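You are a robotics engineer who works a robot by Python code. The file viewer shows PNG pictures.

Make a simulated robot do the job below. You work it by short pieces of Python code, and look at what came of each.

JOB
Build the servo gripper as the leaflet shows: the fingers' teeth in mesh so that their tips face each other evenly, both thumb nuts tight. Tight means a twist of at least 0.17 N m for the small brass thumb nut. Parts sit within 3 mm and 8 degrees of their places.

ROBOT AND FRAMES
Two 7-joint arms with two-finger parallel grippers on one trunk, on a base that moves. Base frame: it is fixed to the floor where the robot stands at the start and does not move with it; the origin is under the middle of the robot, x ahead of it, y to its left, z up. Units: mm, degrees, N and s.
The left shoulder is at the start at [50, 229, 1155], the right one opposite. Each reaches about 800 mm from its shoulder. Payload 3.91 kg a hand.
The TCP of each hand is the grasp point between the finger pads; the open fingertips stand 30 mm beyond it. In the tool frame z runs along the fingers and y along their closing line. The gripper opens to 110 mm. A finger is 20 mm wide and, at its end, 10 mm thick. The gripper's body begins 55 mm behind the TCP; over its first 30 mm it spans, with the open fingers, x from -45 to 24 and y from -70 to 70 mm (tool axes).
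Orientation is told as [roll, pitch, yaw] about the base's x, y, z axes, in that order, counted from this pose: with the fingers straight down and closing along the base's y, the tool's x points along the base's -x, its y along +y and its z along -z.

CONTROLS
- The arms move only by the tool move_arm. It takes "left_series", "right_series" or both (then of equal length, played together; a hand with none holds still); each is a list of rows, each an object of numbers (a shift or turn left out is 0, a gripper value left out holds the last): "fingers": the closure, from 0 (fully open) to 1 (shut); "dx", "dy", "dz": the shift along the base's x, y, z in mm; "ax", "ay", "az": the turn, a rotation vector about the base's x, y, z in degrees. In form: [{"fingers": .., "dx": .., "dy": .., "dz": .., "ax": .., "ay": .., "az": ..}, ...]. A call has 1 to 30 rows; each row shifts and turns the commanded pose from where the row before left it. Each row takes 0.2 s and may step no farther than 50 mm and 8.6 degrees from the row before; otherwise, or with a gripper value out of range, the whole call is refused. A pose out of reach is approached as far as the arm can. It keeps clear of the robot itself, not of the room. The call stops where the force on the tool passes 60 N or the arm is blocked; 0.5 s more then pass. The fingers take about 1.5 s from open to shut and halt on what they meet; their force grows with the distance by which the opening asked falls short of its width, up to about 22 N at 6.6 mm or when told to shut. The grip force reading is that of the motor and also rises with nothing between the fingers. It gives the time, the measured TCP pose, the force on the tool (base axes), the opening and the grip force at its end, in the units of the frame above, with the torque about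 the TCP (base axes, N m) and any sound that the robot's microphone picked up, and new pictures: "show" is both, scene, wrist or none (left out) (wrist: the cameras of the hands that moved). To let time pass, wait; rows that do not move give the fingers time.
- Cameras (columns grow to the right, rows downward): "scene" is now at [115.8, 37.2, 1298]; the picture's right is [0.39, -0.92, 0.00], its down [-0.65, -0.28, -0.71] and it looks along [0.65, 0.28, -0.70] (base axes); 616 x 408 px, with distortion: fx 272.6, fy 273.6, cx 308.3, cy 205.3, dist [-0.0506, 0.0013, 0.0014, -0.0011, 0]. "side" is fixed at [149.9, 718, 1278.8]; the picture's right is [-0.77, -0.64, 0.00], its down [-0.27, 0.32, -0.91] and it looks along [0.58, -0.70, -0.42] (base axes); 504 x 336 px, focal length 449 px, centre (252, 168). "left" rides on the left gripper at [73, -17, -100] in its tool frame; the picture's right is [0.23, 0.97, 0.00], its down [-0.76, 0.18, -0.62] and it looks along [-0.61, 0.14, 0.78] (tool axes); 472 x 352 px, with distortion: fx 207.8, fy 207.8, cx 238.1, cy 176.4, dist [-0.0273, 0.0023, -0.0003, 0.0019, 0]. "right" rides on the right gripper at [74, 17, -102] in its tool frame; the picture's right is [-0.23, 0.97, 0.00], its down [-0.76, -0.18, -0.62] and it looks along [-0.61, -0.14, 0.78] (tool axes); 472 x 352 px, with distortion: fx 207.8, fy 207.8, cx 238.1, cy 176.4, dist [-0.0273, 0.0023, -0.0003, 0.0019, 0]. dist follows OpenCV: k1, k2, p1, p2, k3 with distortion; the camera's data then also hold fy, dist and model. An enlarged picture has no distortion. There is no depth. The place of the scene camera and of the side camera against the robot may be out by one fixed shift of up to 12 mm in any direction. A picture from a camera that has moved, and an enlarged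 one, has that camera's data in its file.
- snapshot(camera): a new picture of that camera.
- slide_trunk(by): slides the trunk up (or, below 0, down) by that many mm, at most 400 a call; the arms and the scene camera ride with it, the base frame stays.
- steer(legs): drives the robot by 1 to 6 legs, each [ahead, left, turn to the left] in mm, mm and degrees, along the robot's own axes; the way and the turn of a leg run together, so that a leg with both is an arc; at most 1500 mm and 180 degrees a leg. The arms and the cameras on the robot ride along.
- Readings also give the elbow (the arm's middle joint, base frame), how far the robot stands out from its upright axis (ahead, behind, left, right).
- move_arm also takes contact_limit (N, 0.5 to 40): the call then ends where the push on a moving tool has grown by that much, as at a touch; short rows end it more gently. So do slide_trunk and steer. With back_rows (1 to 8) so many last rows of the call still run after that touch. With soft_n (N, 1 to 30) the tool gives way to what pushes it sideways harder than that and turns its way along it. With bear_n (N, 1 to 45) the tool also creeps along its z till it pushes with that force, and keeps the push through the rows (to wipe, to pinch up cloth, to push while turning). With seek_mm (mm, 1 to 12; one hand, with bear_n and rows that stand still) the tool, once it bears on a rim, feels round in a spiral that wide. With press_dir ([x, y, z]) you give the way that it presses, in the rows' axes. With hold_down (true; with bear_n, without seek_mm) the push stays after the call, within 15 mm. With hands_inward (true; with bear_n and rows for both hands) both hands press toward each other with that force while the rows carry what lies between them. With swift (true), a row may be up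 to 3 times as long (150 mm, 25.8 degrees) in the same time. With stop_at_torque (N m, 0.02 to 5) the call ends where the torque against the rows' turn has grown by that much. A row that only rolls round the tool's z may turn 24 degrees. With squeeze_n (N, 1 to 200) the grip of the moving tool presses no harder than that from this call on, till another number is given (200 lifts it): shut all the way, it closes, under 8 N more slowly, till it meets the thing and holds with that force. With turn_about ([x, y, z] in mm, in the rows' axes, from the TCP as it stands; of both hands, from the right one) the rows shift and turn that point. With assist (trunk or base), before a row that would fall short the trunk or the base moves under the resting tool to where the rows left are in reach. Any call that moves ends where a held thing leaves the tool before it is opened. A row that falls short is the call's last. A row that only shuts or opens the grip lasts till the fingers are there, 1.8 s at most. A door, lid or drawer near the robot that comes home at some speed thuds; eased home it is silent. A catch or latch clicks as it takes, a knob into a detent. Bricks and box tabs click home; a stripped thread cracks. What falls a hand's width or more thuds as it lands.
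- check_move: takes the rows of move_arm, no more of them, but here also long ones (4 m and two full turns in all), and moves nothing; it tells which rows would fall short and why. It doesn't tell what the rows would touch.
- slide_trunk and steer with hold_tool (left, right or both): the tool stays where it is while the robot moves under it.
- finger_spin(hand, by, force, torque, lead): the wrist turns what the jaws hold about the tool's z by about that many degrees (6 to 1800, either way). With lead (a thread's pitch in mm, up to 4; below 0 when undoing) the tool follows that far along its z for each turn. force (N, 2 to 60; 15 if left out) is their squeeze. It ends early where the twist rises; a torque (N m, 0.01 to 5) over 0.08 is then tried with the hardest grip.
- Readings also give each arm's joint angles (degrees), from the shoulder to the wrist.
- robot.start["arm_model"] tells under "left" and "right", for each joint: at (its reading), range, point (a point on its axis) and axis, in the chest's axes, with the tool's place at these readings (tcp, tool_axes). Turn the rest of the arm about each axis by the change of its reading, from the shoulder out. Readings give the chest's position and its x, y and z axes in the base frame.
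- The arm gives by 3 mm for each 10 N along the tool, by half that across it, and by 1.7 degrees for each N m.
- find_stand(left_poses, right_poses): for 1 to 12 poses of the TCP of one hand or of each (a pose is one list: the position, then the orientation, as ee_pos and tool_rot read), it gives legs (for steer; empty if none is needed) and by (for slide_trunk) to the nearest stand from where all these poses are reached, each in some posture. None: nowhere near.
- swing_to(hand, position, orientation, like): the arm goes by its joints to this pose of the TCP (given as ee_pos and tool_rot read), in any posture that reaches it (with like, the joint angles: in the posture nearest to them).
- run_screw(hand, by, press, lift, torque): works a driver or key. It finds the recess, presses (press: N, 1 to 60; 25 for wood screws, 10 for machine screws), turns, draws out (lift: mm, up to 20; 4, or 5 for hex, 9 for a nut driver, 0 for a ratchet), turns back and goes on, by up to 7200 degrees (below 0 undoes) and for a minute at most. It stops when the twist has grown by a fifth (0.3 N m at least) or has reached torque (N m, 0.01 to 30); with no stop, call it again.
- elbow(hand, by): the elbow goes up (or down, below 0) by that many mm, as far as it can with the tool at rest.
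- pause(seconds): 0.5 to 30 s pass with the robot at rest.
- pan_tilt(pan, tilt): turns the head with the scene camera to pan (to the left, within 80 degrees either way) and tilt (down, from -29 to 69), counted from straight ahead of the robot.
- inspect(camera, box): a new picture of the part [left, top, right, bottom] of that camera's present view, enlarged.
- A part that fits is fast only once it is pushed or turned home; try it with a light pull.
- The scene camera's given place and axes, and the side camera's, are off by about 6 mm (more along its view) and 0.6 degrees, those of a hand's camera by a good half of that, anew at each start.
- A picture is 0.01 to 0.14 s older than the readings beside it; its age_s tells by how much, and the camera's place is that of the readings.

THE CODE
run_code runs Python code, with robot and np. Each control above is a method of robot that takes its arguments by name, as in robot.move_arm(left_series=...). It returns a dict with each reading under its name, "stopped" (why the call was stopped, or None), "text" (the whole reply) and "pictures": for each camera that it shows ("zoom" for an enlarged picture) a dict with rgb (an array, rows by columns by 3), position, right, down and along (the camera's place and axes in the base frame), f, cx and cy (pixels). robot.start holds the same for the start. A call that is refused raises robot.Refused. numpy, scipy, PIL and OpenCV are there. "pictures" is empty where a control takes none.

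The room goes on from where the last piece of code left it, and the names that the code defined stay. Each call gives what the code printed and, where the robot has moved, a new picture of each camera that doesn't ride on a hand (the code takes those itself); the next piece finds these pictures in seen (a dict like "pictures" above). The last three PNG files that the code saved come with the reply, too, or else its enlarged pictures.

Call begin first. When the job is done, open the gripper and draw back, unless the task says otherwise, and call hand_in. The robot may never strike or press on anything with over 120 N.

Request:
begin()

```text
The code runs in /workdir/runs/start0.
clock: 0.0
left_ee_pos: [321.8, 349.2, 1090.2]
left_tool_rot: [-0.1, 0.1, 0.1]
left_contact_force: [0.2, 0.6, -0.6]
left_ft_torque: [0.03, -0.02, -0.07]
left_grip_width: 110.0
left_grip_force: 0.0
left_joint angles: [1.8, 116.1, 10.7, 123.8, 118.6, -85.3, 34.8]
left_elbow: [63.4, 507.3, 1296.6]
right_ee_pos: [352.2, -12.8, 1102.6]
right_tool_rot: [0.0, 0.0, -0.1]
right_contact_force: [0.2, 0.1, 0.2]
right_ft_torque: [0.01, 0.02, -0.02]
right_grip_width: 109.9
right_grip_force: 0.0
right_joint angles: [101.7, 17.9, -76.3, 106.9, -74.0, 102.9, -87.8]
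right_elbow: [343.7, -308.8, 1218.9]
trunk travel left (down, up): [-375.0, 128.0]
robot x, y, heading: [-0.1, 2.0, -0.1]
stands out: [410.0, 295.0, 580.0, 363.0]
chest position: [-0.8, -0.3, 1154.8]
chest axes: [[1.0, 0.0, 0.0], [0.0, 1.0, 0.0], [0.0, 0.0, 1.0]]
head pan, tilt: [23.2, 44.8]
at 0 s; pictures: scene, side
```

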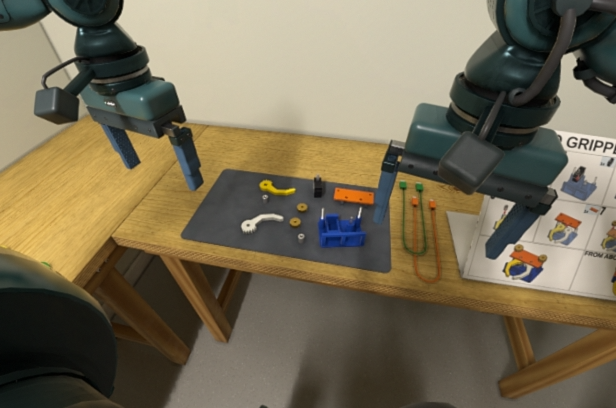

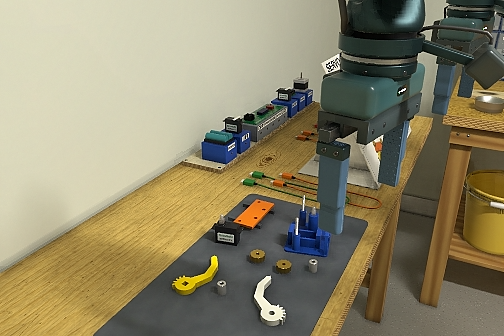

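```python
print(robot.start.keys())
print(robot.start['arm_model'])
for k,v in robot.start['pictures'].items():
    print(k,{a:b for a,b in v.items() if a!='rgb'})
r=robot.inspect(camera='scene',box=[220,160,400,280])
r=robot.inspect(camera='side',box=[160,180,350,336])
r=robot.inspect(camera='scene',box=[440,120,616,300])
```

```text
dict_keys(['stopped', 'text', 'clock', 'left_ee_pos', 'left_tool_rot', 'left_contact_force', 'left_ft_torque', 'left_grip_width', 'left_grip_force', 'left_joint angles', 'left_elbow', 'right_ee_pos', 'right_tool_rot', 'right_contact_force', 'right_ft_torque', 'right_grip_width', 'right_grip_force', 'right_joint angles', 'right_elbow', 'trunk travel left (down, up)', 'robot x, y, heading', 'stands out', 'chest position', 'chest axes', 'head pan, tilt', 'pictures', 'arm_model'])
{'left': {'at': [1.84, 116.11, 10.67, 123.84, 118.61, -85.28, 34.77], 'range': [[-66.0, 170.0], [-23.0, 147.0], [-147.0, 147.0], [2.0, 144.0], [-164.0, 164.0], [-115.0, 115.0], [-172.0, 172.0]], 'point': [[50.0, 164.6, 0.0], [50.0, 229.0, 0.0], [48.7, 312.5, 40.9], [65.1, 505.7, 140.3], [154.4, 465.2, 142.1], [321.6, 349.4, 125.6], [321.6, 349.3, 70.6]], 'axis': [[0.0, -1.0, 0.0], [0.9995, 0.0, 0.0322], [0.0142, -0.898, -0.4399], [0.2135, 0.4325, -0.876], [-0.8193, 0.5677, 0.0806], [-0.5694, -0.822, 0.0019], [-0.0003, 0.0026, 1.0]], 'slides': [False, False, False, False, False, False, False], 'tcp': [321.6, 348.9, -64.4], 'tool_axes': [[-1.0, -0.0011, -0.0003], [-0.0011, 1.0, -0.0026], [0.0003, -0.0026, -1.0]]}, 'right': {'at': [101.66, 17.89, -76.31, 106.85, -74.0, 102.9, -87.82], 'range': [[-66.0, 170.0], [-23.0, 147.0], [-147.0, 147.0], [2.0, 144.0], [-164.0, 164.0], [-115.0, 115.0], [-172.0, 172.0]], 'point': [[50.0, -164.6, 0.0], [50.0, -229.0, 0.0], [136.7, -257.6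, 17.9], [343.8, -305.7, 65.5], [359.6, -212.7, 92.3], [352.2, -14.1, 138.0], [352.2, -14.0, 83.0]], 'axis': [[0.0, -1.0, 0.0], [0.2021, 0.0, -0.9794], [0.932, -0.3071, 0.1923], [-0.2676, -0.2253, 0.9368], [-0.0363, 0.9739, 0.2238], [-0.9993, -0.0372, -0.0002], [0.0001, 0.0007, -1.0]], 'slides': [False, False, False, False, False, False, False], 'tcp': [352.2, -13.9, -52.0], 'tool_axes': [[-1.0, 0.0009, -0.0001], [0.0009, 1.0, 0.0007], [0.0001, 0.0007, -1.0]]}}
scene {'position': array([ 115.8,   37.2, 1298. ]), 'right': array([ 0.3947, -0.9188,  0.    ]), 'down': array([-0.6473, -0.2781, -0.7097]), 'along': array([ 0.652 ,  0.2801, -0.7045]), 'f': 272.6, 'cx': 308.3, 'cy': 205.3, 'fy': 273.6, 'dist': array([-0.0506,  0.0013,  0.0014, -0.0011,  0.    ]), 'model': 'radial', 'age_s': 0.115}
right {'position': array([ 277.8,    2.9, 1204.6]), 'right': array([0.2284, 0.9736, 0.0016]), 'down': array([ 0.7611, -0.1796,  0.6234]), 'along': array([ 0.6072, -0.1412, -0.782 ]), 'f': 207.8, 'cx': 238.1, 'cy': 176.4, 'fy': 207.8, 'dist': array([-0.0273,  0.0023, -0.0003,  0.0019,  0.    ]), 'model': 'radial', 'age_s': 0.132}
left {'position': array([ 249. ,  331.1, 1190. ]), 'right': array([-0.226 ,  0.9742, -0.0022]), 'down': array([0.7624, 0.1782, 0.6221]), 'along': array([ 0.6064,  0.1389, -0.7829]), 'f': 207.8, 'cx': 238.1, 'cy': 176.4, 'fy': 207.8, 'dist': array([-0.0273,  0.0023, -0.0003,  0.0019,  0.    ]), 'model': 'radial', 'age_s': 0.131}
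side {'position': array([ 149.9,  718. , 1278.8]), 'right': array([-0.7697, -0.6383,  0.    ]), 'down': array([-0.2668,  0.3218, -0.9084]), 'along': array([ 0.5799, -0.6993, -0.418 ]), 'f': 448.9, 'cx': 252.0, 'cy': 168.0, 'age_s': 0.131}
at 0 s; pictures: 002_zoom.png, 003_zoom.png, 004_zoom.png
```

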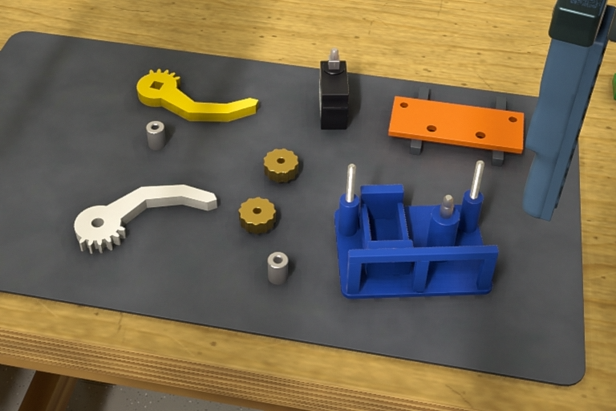

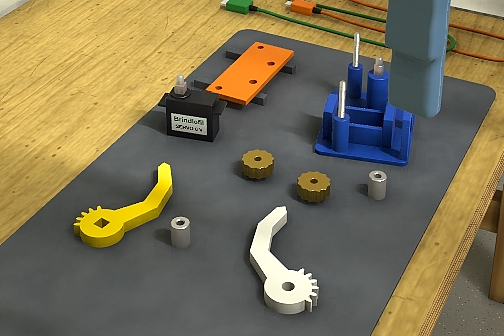

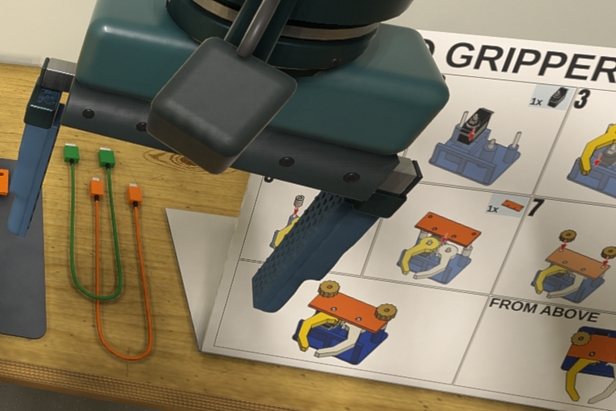

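```python
from PIL import Image
import cv2
from scipy.spatial.transform import Rotation as Rot
def save(p,name,scale=1):
    im=Image.fromarray(np.asarray(p['rgb']).astype(np.uint8))
    if scale!=1: im=im.resize((int(im.width*scale),int(im.height*scale)),Image.LANCZOS)
    im.save(name)
def ray(p,u,v):
    f=p['f']; fy=p.get('fy',f)
    if p.get('dist') is not None and np.any(p['dist']):
        K=np.array([[f,0,p['cx']],[0,fy,p['cy']],[0,0,1.]])
        x,y=cv2.undistortPoints(np.array([[[u,v]]],float),K,np.array(p['dist'],float))[0,0]
    else:
        x=(u-p['cx'])/f; y=(v-p['cy'])/fy
    d=np.array(p['along'])+x*np.array(p['right'])+y*np.array(p['down'])
    return np.array(p['position'],float),d/np.linalg.norm(d)
def onz(p,u,v,z):
    o,d=ray(p,u,v); return o+d*(z-o[2])/d[2]
def tri(obs):
    A=np.zeros((3,3));b=np.zeros(3);rs=[]
    for p,u,v in obs:
        o,d=ray(p,u,v);M=np.eye(3)-np.outer(d,d);A+=M;b+=M@o;rs.append((o,M))
    X=np.linalg.solve(A,b)
    return X,[round(float(np.linalg.norm(M@(X-o))),2) for o,M in rs]
def proj(p,X):
    X=np.atleast_2d(np.array(X,float))-p['position']
    x=X@p['right']/(X@p['along']);y=X@p['down']/(X@p['along'])
    if p.get('dist') is not None:
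        k1,k2,p1,p2,k3=p['dist'];r2=x*x+y*y;s=1+k1*r2+k2*r2**2+k3*r2**3
        x,y=x*s+2*p1*x*y+p2*(r2+2*x*x),y*s+p1*(r2+2*y*y)+2*p2*x*y
    return np.c_[p['f']*x+p['cx'],p.get('fy',p['f'])*y+p['cy']]
S0=robot.start['pictures']
print(tri([(S0['scene'],301.5,236),(S0['side'],313,262)]))
print(tri([(S0['scene'],265.5,198),(S0['side'],221.5,283)]))
print(tri([(S0['scene'],302,207),(S0['side'],257.5,254)]))
save(S0['right'],'r.png',2);save(S0['left'],'l.png',2)
```

```text
(array([452.5390063 , 197.25259523, 837.10506891]), [1.62, 1.62])
(array([529.38489404, 329.60831135, 835.96336185]), [3.2, 3.2])
(array([537.52735433, 234.14910727, 833.45456178]), [2.29, 2.29])
at 0 s; pictures: r.png, l.png
```

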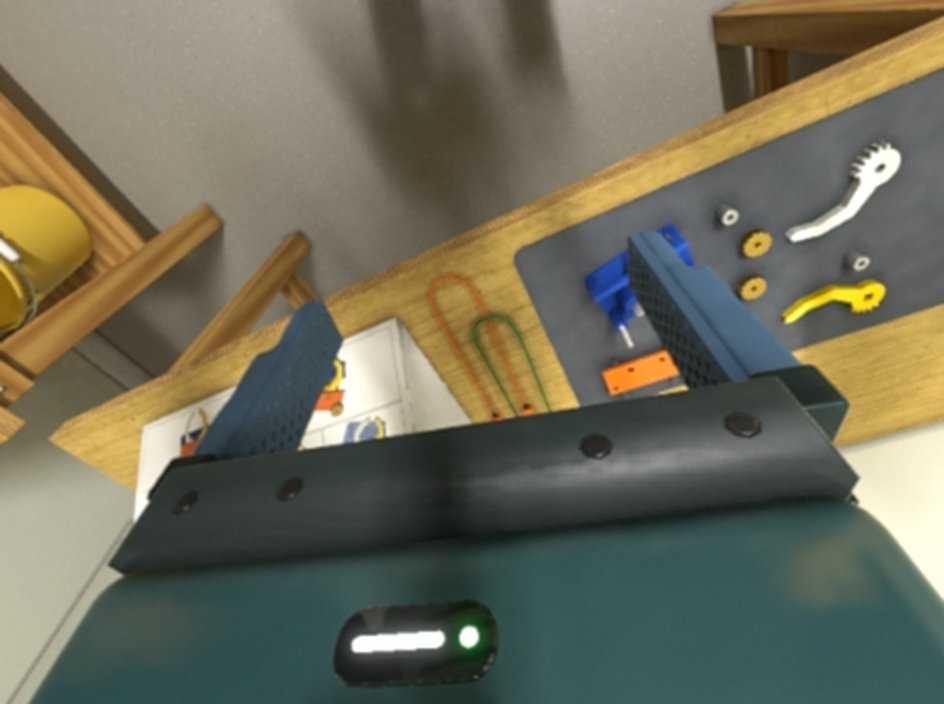

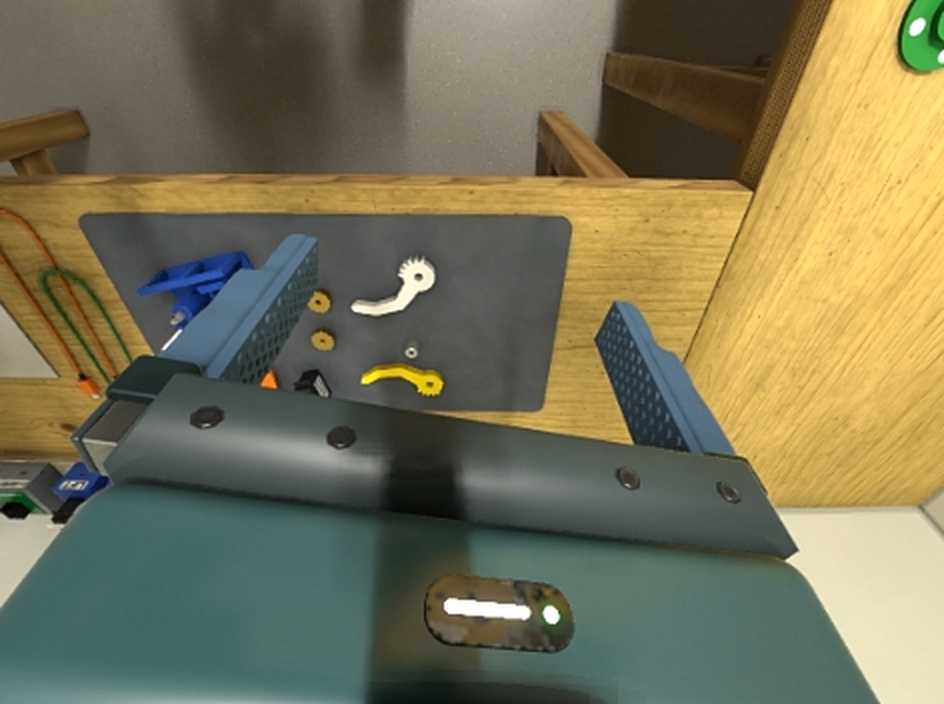

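```python
r=robot.pan_tilt(pan=-45,tilt=40)
print(r['text'])
print(robot.check_move(right_series=[dict(dx=-100,dy=-380,dz=30)])['text'])
```

```text
clock: 1.8
left_ee_pos: [321.8, 349.2, 1090.2]
left_tool_rot: [-0.1, 0.1, 0.1]
left_contact_force: [0.1, 0.5, -0.2]
left_ft_torque: [0.0, -0.01, 0.01]
left_grip_width: 110.0
left_grip_force: 0.1
left_joint angles: [1.8, 116.1, 10.7, 123.8, 118.6, -85.3, 34.8]
left_elbow: [63.4, 507.3, 1296.6]
right_ee_pos: [352.2, -12.8, 1102.6]
right_tool_rot: [0.0, 0.0, -0.2]
right_contact_force: [-0.2, 0.1, -0.4]
right_ft_torque: [-0.01, -0.02, 0.02]
right_grip_width: 109.9
right_grip_force: 0.1
right_joint angles: [101.7, 17.9, -76.3, 106.9, -74.0, 102.9, -87.8]
right_elbow: [343.7, -308.8, 1218.9]
trunk travel left (down, up): [-375.0, 128.0]
robot x, y, heading: [-0.1, 2.0, -0.1]
stands out: [410.0, 295.0, 580.0, 363.0]
chest position: [-0.8, -0.3, 1154.8]
chest axes: [[1.0, 0.0, 0.0], [0.0, 1.0, 0.0], [0.0, 0.0, 1.0]]
head pan, tilt: [-45.0, 40.0]
right hand would fall short: row 1 (row 1: joint 6 at its end (1 is at the shoulder); short by 45.0 mm and 0.0 degrees; another posture of the arm reaches the last pose; with assist the robot looks for a place from which the rows are in reach)
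at 2 s; pictures: scene, side
```

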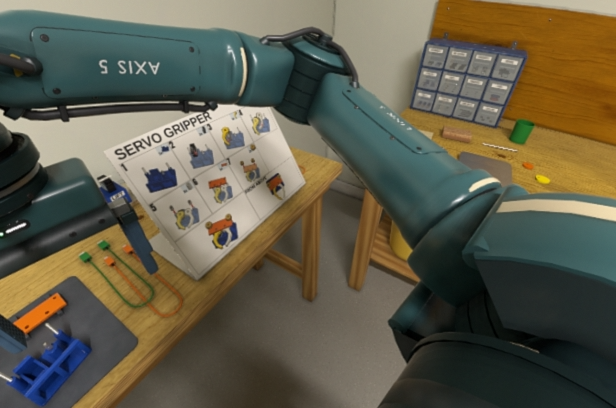

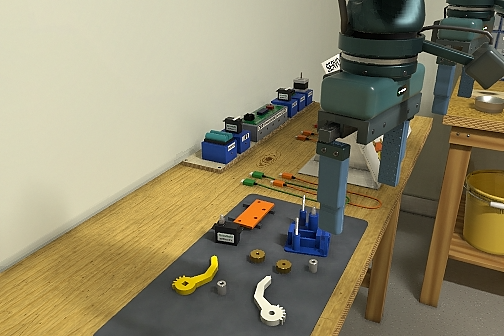

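```python
r=robot.pan_tilt(pan=-25,tilt=35)
r=robot.snapshot(camera='scene')
save(r['pictures']['scene'],'s.png',2)
```

```text
at 3 s; pictures: scene, side, s.png
```

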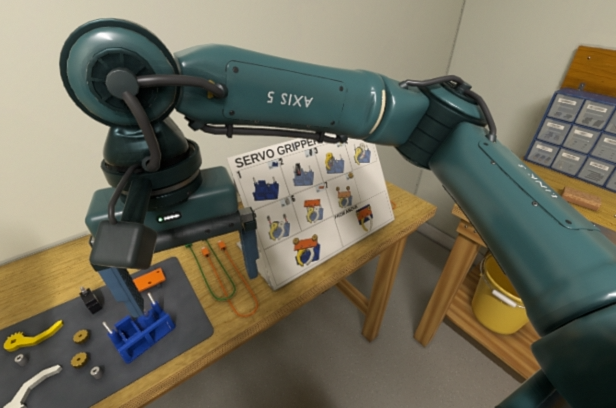

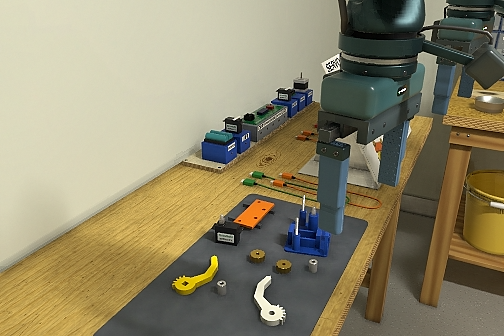

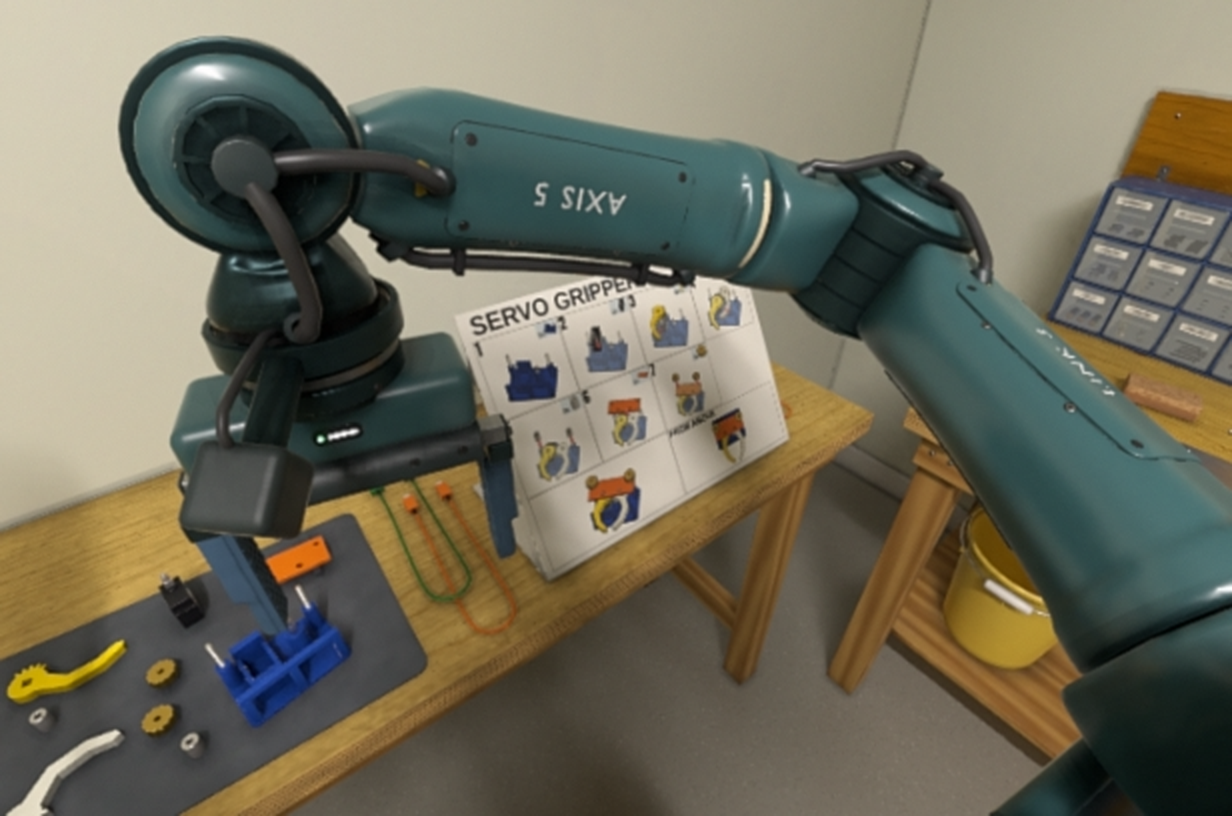

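```python
def zoom(cam,box,name=None,scale=1):
    p=robot.inspect(camera=cam,box=[int(b) for b in box])['pictures']['zoom']
    if name: save(p,name,scale)
    return p
z1=zoom('scene',[234,150,324,210],'a.png',1.6)
z2=zoom('scene',[305,132,395,192],'b.png',1.6)
z3=zoom('scene',[255,185,345,245],'c.png',1.6)
```

```text
at 3 s; pictures: a.png, b.png, c.png
```

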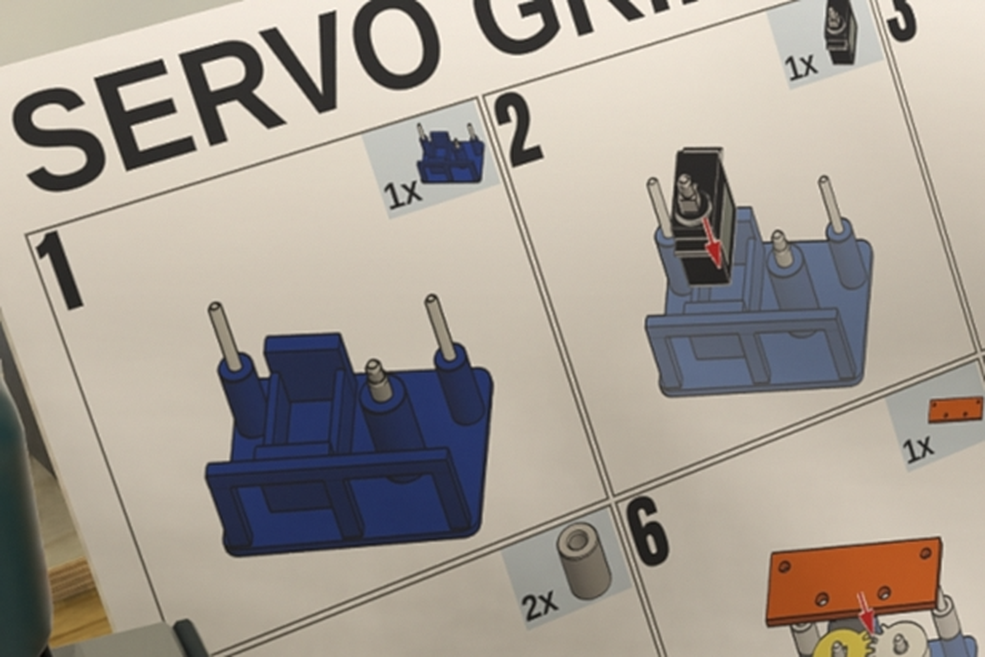

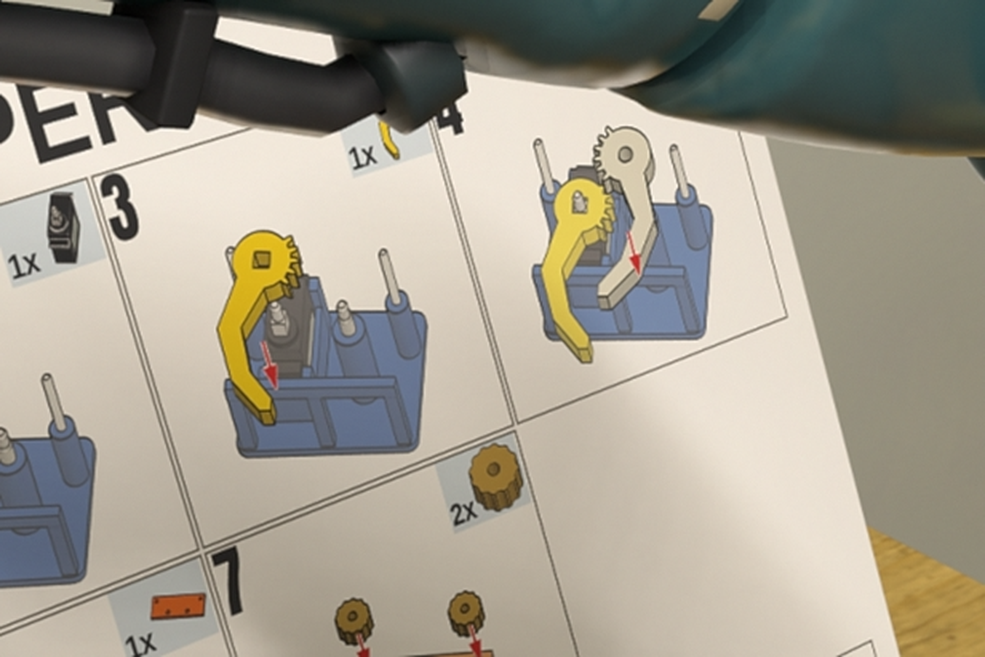

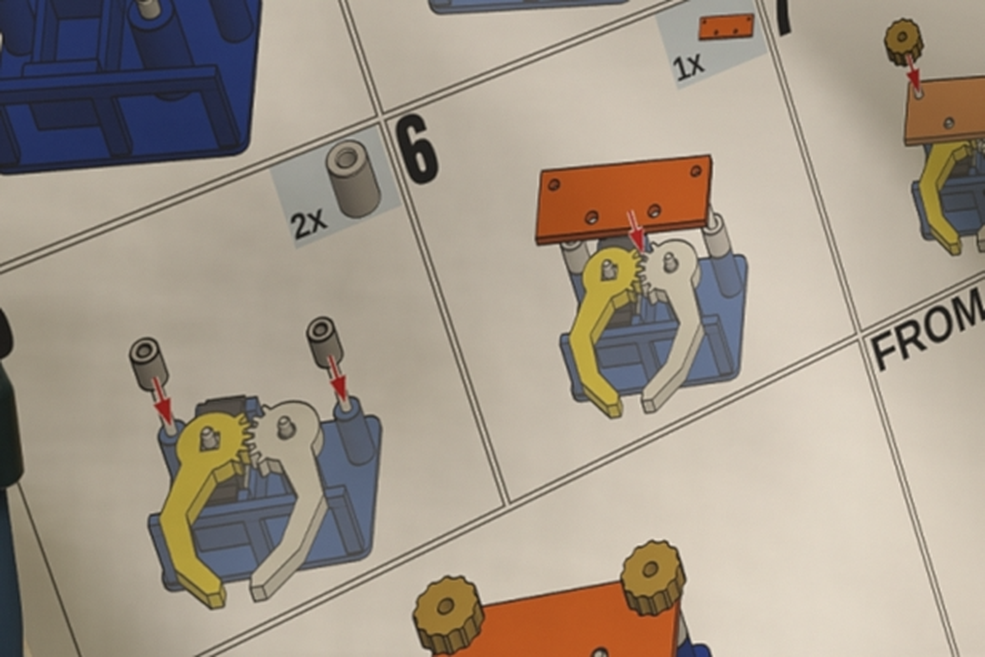

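```python
z1=zoom('scene',[318,168,393,218],'a.png',1.6)
z2=zoom('scene',[332,196,398,240],'b.png',1.6)
z3=zoom('scene',[272,226,344,274],'c.png',1.6)
```

```text
at 3 s; pictures: a.png, b.png, c.png
```

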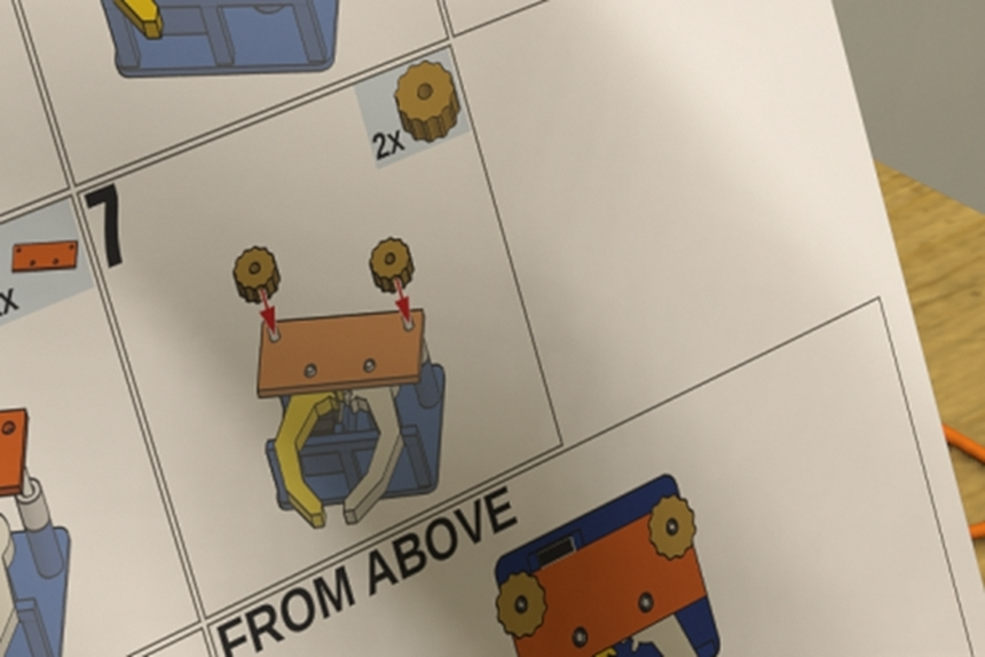

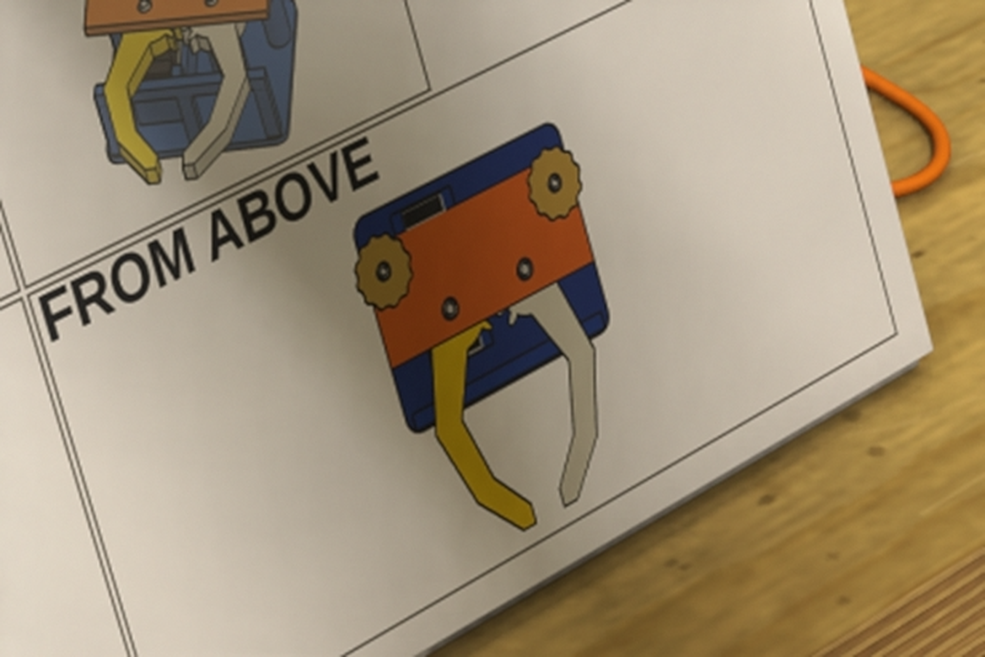

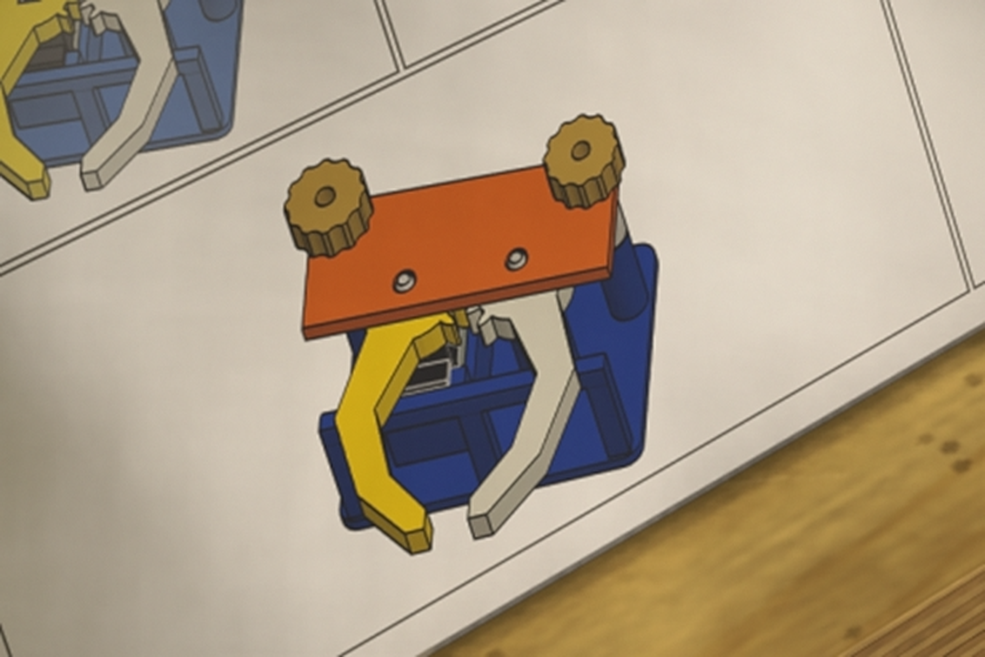

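```python
R0=np.diag([-1.,1,-1])
def rpy2R(r): return Rot.from_euler('xyz',r,degrees=True).as_matrix()@R0
def R2rpy(R): return Rot.from_matrix(R@R0.T).as_euler('xyz',degrees=True)
ST={}
def upd(r):
    for k,v in r.items():
        if k not in('pictures',): ST[k]=v
    return r
def state():
    return upd(robot.pause(seconds=0.5))
def pose(h): return np.array(ST[h+'_ee_pos'],float),rpy2R(ST[h+'_tool_rot'])
def brief(h,r=None):
    r=r or ST
    print(h,'pos',r[h+'_ee_pos'],'rot',r[h+'_tool_rot'],'F',r[h+'_contact_force'],'T',r[h+'_ft_torque'],'w',r[h+'_grip_width'],'gf',r[h+'_grip_force'],'J',r[h+'_joint angles'],'stop',r.get('stopped'))
def mkrows(dp,rv,step=30,astep=7,nmin=1,fingers=None):
    n=int(max(nmin,np.ceil(np.linalg.norm(dp)/step),np.ceil(np.linalg.norm(rv)/astep)))
    rows=[dict(dx=float(dp[0]/n),dy=float(dp[1]/n),dz=float(dp[2]/n),ax=float(rv[0]/n),ay=float(rv[1]/n),az=float(rv[2]/n)) for i in range(n)]
    if fingers is not None:
        for r in rows: r['fingers']=float(fingers)
    return rows
def mv(h,rows,**kw):
    r=None
    for i in range(0,len(rows),30):
        r=upd(robot.move_arm(**{h+'_series':rows[i:i+30]},**kw))
        if r['stopped']: print('STOPPED',r['stopped']);break
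    return r
def delta(h,p,rpy):
    p0,Rc=pose(h)
    dp=np.zeros(3) if p is None else np.array(p,float)-p0
    rv=np.zeros(3) if rpy is None else Rot.from_matrix(rpy2R(rpy)@Rc.T).as_rotvec(degrees=True)
    return dp,rv
def chk(h,p,rpy):
    dp,rv=delta(h,p,rpy)
    rows=mkrows(dp,rv,step=60,astep=15)
    return robot.check_move(**{h+'_series':rows})['text']
def goto(h,p=None,rpy=None,step=30,astep=7,fingers=None,**kw):
    dp,rv=delta(h,p,rpy)
    return mv(h,mkrows(dp,rv,step,astep,fingers=fingers),**kw)
def rel(h,dp,rv=(0,0,0),step=30,astep=7,fingers=None,nmin=1,**kw):
    return mv(h,mkrows(np.array(dp,float),np.array(rv,float),step,astep,nmin,fingers),**kw)
PICS={}
def shot(cam,key=None,box=None):
    r=robot.snapshot(camera=cam) if box is None else robot.inspect(camera=cam,box=[int(round(b)) for b in box])
    p=dict(r['pictures'][cam if box is None else 'zoom'])
    p['cam']=cam
    if cam in('left','right'):
        p['tp'],p['tR']=pose(cam)
    if key: PICS[key]=p
    return p
r=upd(robot.pan_tilt(pan=25,tilt=48))
print(robot.snapshot(camera='left').keys())
print(chk('left',[500,260,1000],[0,0,0]))
print(chk('right',[330,-200,1130],[0,0,0]))
print(chk('right',[480,60,1000],[0,0,20]))
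```

```text
dict_keys(['stopped', 'text', 'taken', 'pictures'])
every row is in reach
every row is in reach
every row is in reach
at 5 s; pictures: scene, side
```

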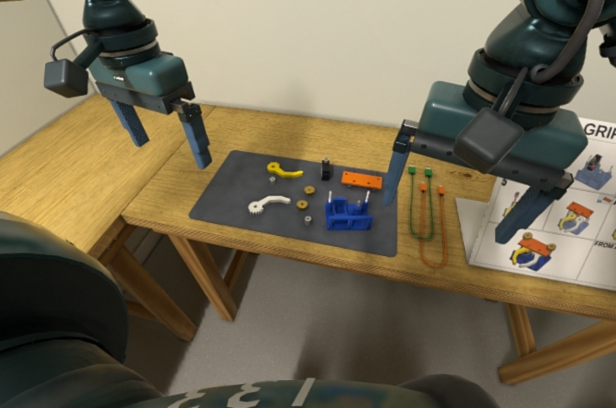

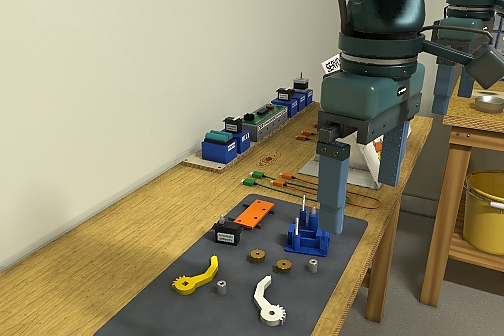

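```python
print(chk('right',[320,-150,1120],[0,0,0]))
goto('right',[320,-150,1120],[0,0,0]);brief('right')
goto('left',[490,260,1000],[0,0,0]);brief('left')
p=shot('left','L1');save(p,'a.png',2)
print({a:b for a,b in p.items() if a!='rgb'})
```

```text
every row is in reach
right pos [320.7, -150.8, 1121.3] rot [0.2, 0.0, 0.1] F [-0.4, 1.0, 0.0] T [0.04, 0.01, 0.0] w 109.9 gf 0.1 J [107.7, 45.5, -76.3, 124.1, -64.3, 103.8, -96.6] stop None
left pos [490.1, 258.3, 999.9] rot [-0.1, 0.2, 0.0] F [0.3, -0.5, 0.3] T [0.0, 0.03, -0.01] w 110.0 gf 0.1 J [-50.7, 142.5, 38.1, 94.7, 121.2, -65.8, 36.1] stop None
{'position': array([ 416.7,  241.1, 1100.5]), 'right': array([-0.2292,  0.9734, -0.    ]), 'down': array([0.7614, 0.1793, 0.623 ]), 'along': array([ 0.6064,  0.1428, -0.7822]), 'f': 207.8, 'cx': 238.1, 'cy': 176.4, 'fy': 207.8, 'dist': array([-0.0273,  0.0023, -0.0003,  0.0019,  0.    ]), 'model': 'radial', 'age_s': 0.125, 'cam': 'left', 'tp': array([490.1, 258.3, 999.9]), 'tR': array([[-9.99993908e-01, -6.09233293e-06, -3.49064610e-03],
       [ 0.00000000e+00,  9.99998477e-01, -1.74532837e-03],
       [ 3.49065142e-03, -1.74531773e-03, -9.99992385e-01]])}
at 8 s; pictures: scene, side, a.png
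```

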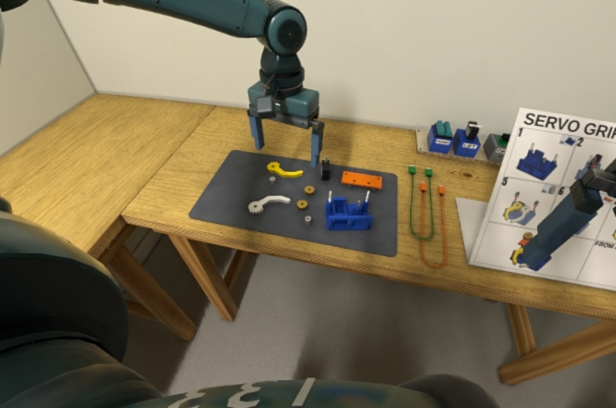

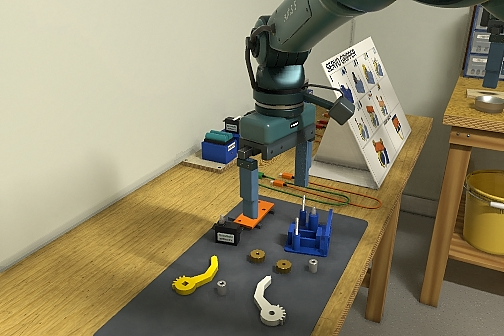

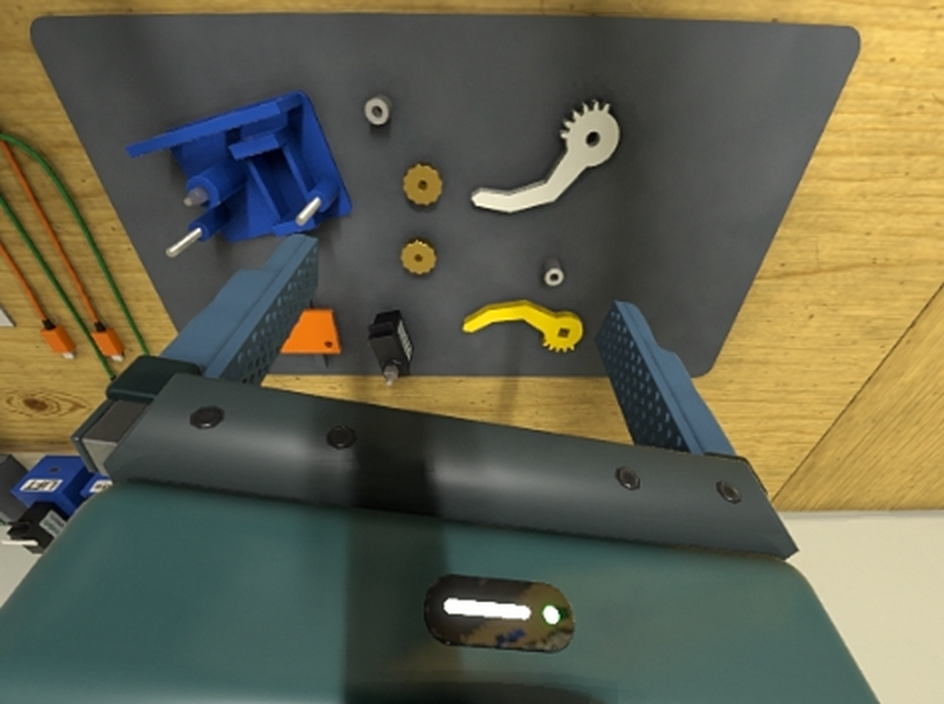

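```python
def zat(cam,X,half=40,key=None,ref=None):
    ref=ref or shot(cam)
    u,v=proj(ref,X)[0]
    H,W=ref['rgb'].shape[:2]
    hw=half;hh=half*H/W
    u=np.clip(u,hw,W-hw);v=np.clip(v,hh,H-hh)
    return shot(cam,key,[u-hw,v-hh,u+hw,v+hh])
p=shot('left','L1a',[55,35,195,140]);save(p,'a.png',2)
print({a:b for a,b in p.items() if a!='rgb'})
p=shot('left','L1b',[160,35,320,155]);save(p,'b.png',2)
p=shot('left','L1c',[150,105,300,215]);save(p,'c.png',2)
```

```text
{'position': array([ 416.7,  241.1, 1100.5]), 'right': array([-0.2292,  0.9734, -0.    ]), 'down': array([0.7614, 0.1793, 0.623 ]), 'along': array([ 0.6064,  0.1428, -0.7822]), 'f': 662.5, 'cx': 608.3, 'cy': 467.0, 'age_s': 0.125, 'cam': 'left', 'tp': array([490.1, 258.3, 999.9]), 'tR': array([[-9.99993908e-01, -6.09233293e-06, -3.49064610e-03],
       [ 0.00000000e+00,  9.99998477e-01, -1.74532837e-03],
       [ 3.49065142e-03, -1.74531773e-03, -9.99992385e-01]])}
at 8 s; pictures: a.png, b.png, c.png
```

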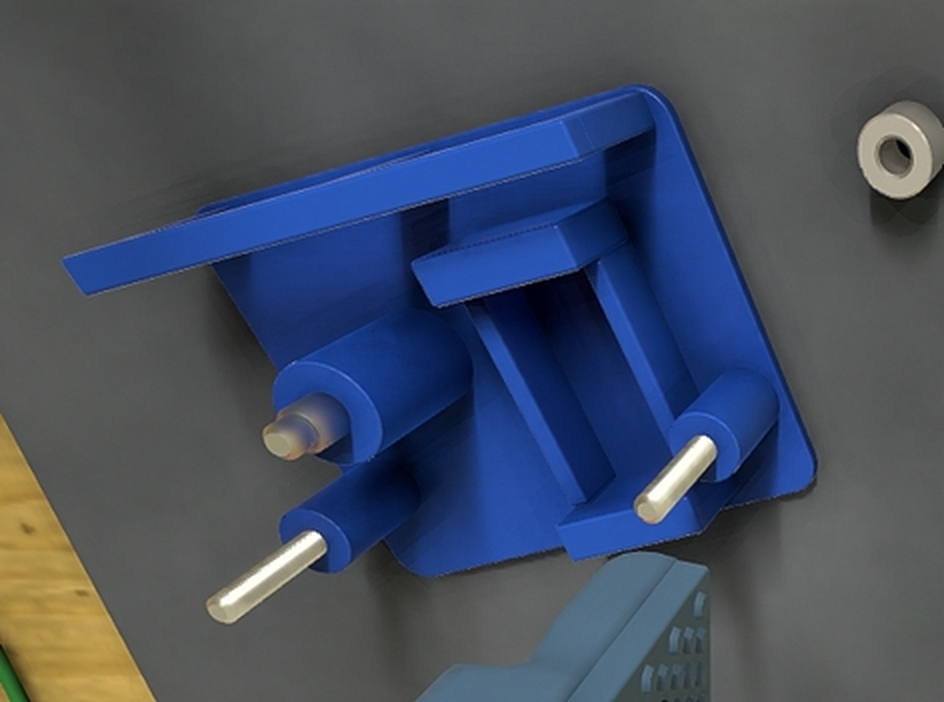

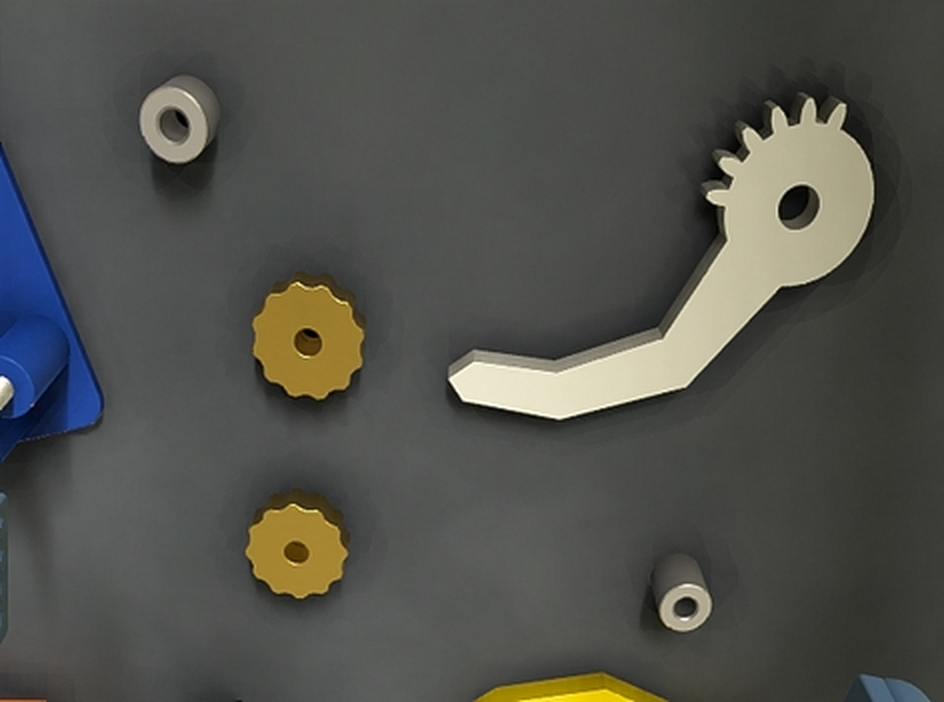

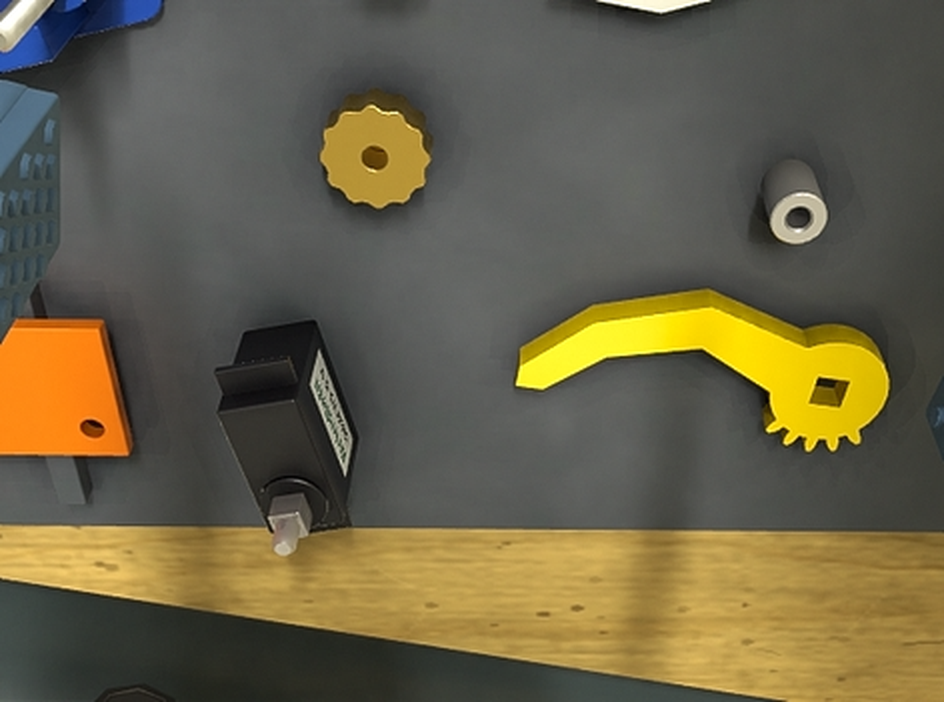

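```python
FE={'nutA':onz(PICS['L1b'],308/2,342/2,833),'nutB':onz(PICS['L1b'],296/2,552/2,833),
    'spA':onz(PICS['L1b'],174/2,124/2,837),'spB':onz(PICS['L1b'],685/2,607/2,837),
    'wh':onz(PICS['L1b'],798/2,207/2,829),'ye':onz(PICS['L1c'],829/2,392/2,829)}
for k,v in FE.items(): print(k,v.round(1))
VIEWS=[]
def visible(ref,X,m=14):
    u,v=proj(ref,X)[0]
    return m<u<472-m and m<v<215
def collect(h,keys,half=40):
    ref=shot(h); d={'ref':ref,'h':h,'J':ST[h+'_joint angles']}
    for k in keys:
        if visible(ref,FE[k]): d[k]=zat(h,FE[k],half,ref=ref)
    VIEWS.append(d); return d
keys=list(FE)
collect('left',keys)
for p_,r_ in [([510,265,960],[0,0,0]),([520,255,960],[0,0,60]),([510,270,960],[0,0,-60]),([505,265,960],[0,0,-120]),([505,255,960],[0,0,-175])]:
    t=chk('left',p_,r_)
    if 'every row' not in t: print(p_,r_,t);continue
    goto('left',p_,r_);state();brief('left');collect('left',keys)
def sheet(ims,name,cols=3,scale=1):
    ims=[np.asarray(i) for i in ims];h=max(i.shape[0] for i in ims);w=max(i.shape[1] for i in ims)
    rows=(len(ims)+cols-1)//cols
    S=np.zeros((rows*h,cols*w,3),np.uint8)
    for n,i in enumerate(ims): S[(n//cols)*h:(n//cols)*h+i.shape[0],(n%cols)*w:(n%cols)*w+i.shape[1]]=i
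    if scale!=1: S=cv2.resize(S,None,fx=scale,fy=scale,interpolation=cv2.INTER_AREA if scale<1 else cv2.INTER_CUBIC)
    Image.fromarray(S).save(name)
sheet([v['ref']['rgb'] for v in VIEWS],'a.png')
```

```text
nutA [501.5 226.5 833. ]
nutB [551.1 231.1 833. ]
spA [465.9 195.5 837. ]
spB [541.7 326.9 837. ]
wh [452.9 320.7 829. ]
ye [591.1 354.4 829. ]
left pos [509.1, 265.8, 960.9] rot [0.1, -0.2, 0.0] F [0.4, -0.7, 1.0] T [0.0, 0.0, 0.0] w 110.0 gf 0.1 J [-57.0, 144.1, 37.6, 89.9, 119.8, -62.0, 34.1] stop None
left pos [520.0, 255.8, 959.2] rot [0.4, -0.2, 60.0] F [0.3, -0.3, -0.1] T [0.01, -0.02, 0.01] w 110.0 gf 0.1 J [-58.7, 146.9, 38.2, 86.6, 121.6, -62.4, 93.3] stop None
left pos [509.4, 270.2, 959.8] rot [-0.2, -0.1, -60.0] F [-0.4, 0.0, -0.7] T [0.0, 0.01, -0.03] w 110.0 gf 0.1 J [-64.4, 137.8, 50.3, 89.4, 110.4, -69.4, -23.1] stop None
left pos [504.2, 265.4, 960.2] rot [-0.2, -0.1, -119.9] F [-0.3, 0.3, 0.1] T [0.01, 0.02, 0.0] w 110.0 gf 0.1 J [-63.6, 138.2, 49.6, 90.6, 110.8, -69.2, -82.1] stop None
left pos [507.2, 254.4, 959.5] rot [-0.2, 0.2, -174.8] F [0.1, 0.7, 0.3] T [-0.01, 0.0, -0.01] w 110.0 gf 0.1 J [-64.9, 138.9, 51.7, 90.9, 109.3, -69.7, -134.9] stop None
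at 22 s; pictures: scene, side, a.png
```

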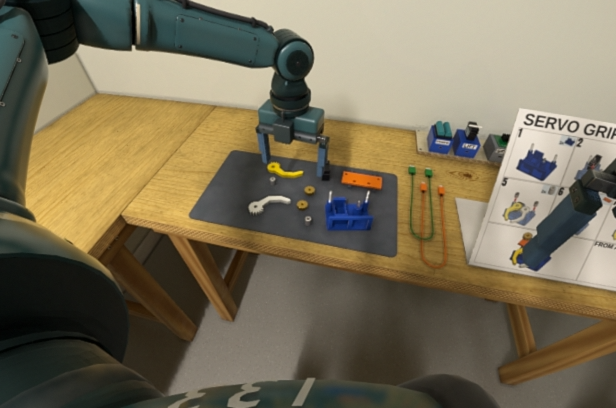

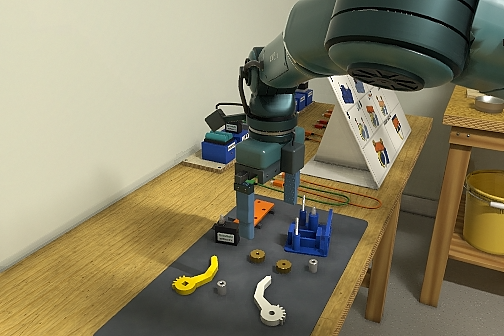

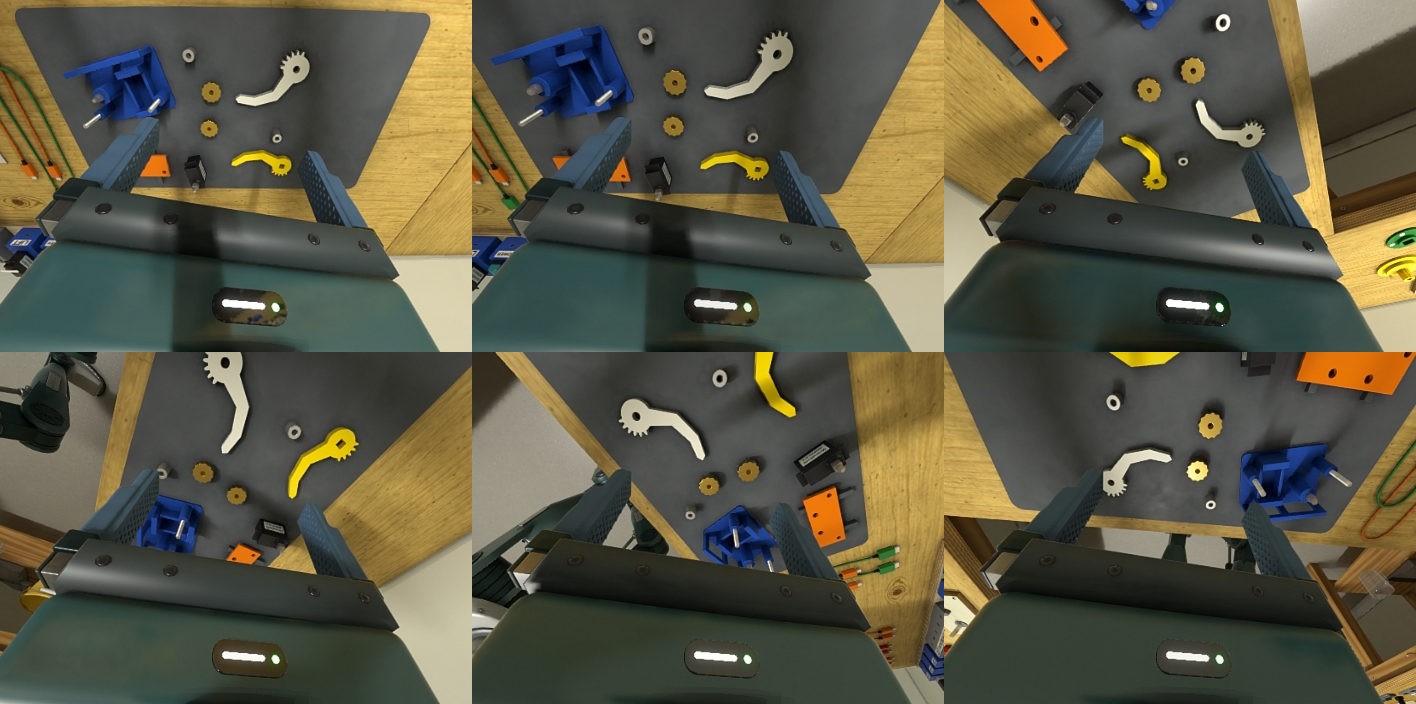

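```python
def rect(p,C,z=None,half=15,res=0.1,yaw=0):
    # top view: image up = +x (rotated by yaw), image left = +y
    z=C[2] if z is None else z
    hx,hy=(half,half) if np.isscalar(half) else half
    n=int(2*hx/res);m=int(2*hy/res)
    a=hx-(np.arange(n)+.5)*res;b=hy-(np.arange(m)+.5)*res
    A,B=np.meshgrid(a,b,indexing='ij');c,s=np.cos(np.radians(yaw)),np.sin(np.radians(yaw))
    P=np.c_[(C[0]+A*c-B*s).ravel(),(C[1]+A*s+B*c).ravel(),np.full(A.size,z)]
    uv=proj(p,P).astype(np.float32)
    return cv2.remap(np.ascontiguousarray(p['rgb']).astype(np.uint8),uv[:,0].reshape(n,m),uv[:,1].reshape(n,m),cv2.INTER_CUBIC)
off=[(0,0),(472,0),(944,0),(0,352),(472,352),(944,352)]
man={'nutA':[(211,92),(675,82),(1193,70),(203,473),(709,487),(1198,471)],
'nutB':[(209,128),(673,126),(1149,90),(237,496),(749,471),(1211,426)],
'spA':[(188,55),(645,36),(1222,22),(162,471),(690,515),(1210,505)],
'spB':[(277,138),(753,137),(1183,161),(293,432),(720,378),(1113,402)],
'wh':[(296,69),(779,50),(1250,134),(225,362),(637,416),(1114,483)],
'ye':[(282,166),(758,169),(1156,180),(341,443),None,None]}
for k,l in man.items():
    X,res=tri([(VIEWS[i]['ref'],q[0]-off[i][0],q[1]-off[i][1]) for i,q in enumerate(l) if q])
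    print(k,X.round(1),res);FE[k]=X
ims=[]
for k in keys:
    for v in VIEWS:
        ims.append(rect(v[k],FE[k],half=16,res=0.16) if k in v else np.zeros((200,200,3),np.uint8))
sheet(ims,'a.png',cols=6)
```

```text
nutA [496.2 228.7 843.9] [2.26, 2.14, 4.48, 2.18, 4.86, 3.43]
nutB [543.3 233.1 843.4] [2.16, 2.77, 4.31, 2.22, 4.84, 3.42]
spA [462.5 199.7 846.5] [3.13, 3.55, 5.49, 2.75, 5.05, 4.02]
spB [534.8 324.2 847. ] [1.41, 2.6, 4.42, 4.22, 4.65, 3.97]
wh [449.6 318.4 836.5] [1.85, 0.9, 4.25, 2.07, 4.42, 1.39]
ye [584.5 350.  835.7] [1.75, 0.92, 2.01, 3.83]
at 22 s; pictures: a.png
```

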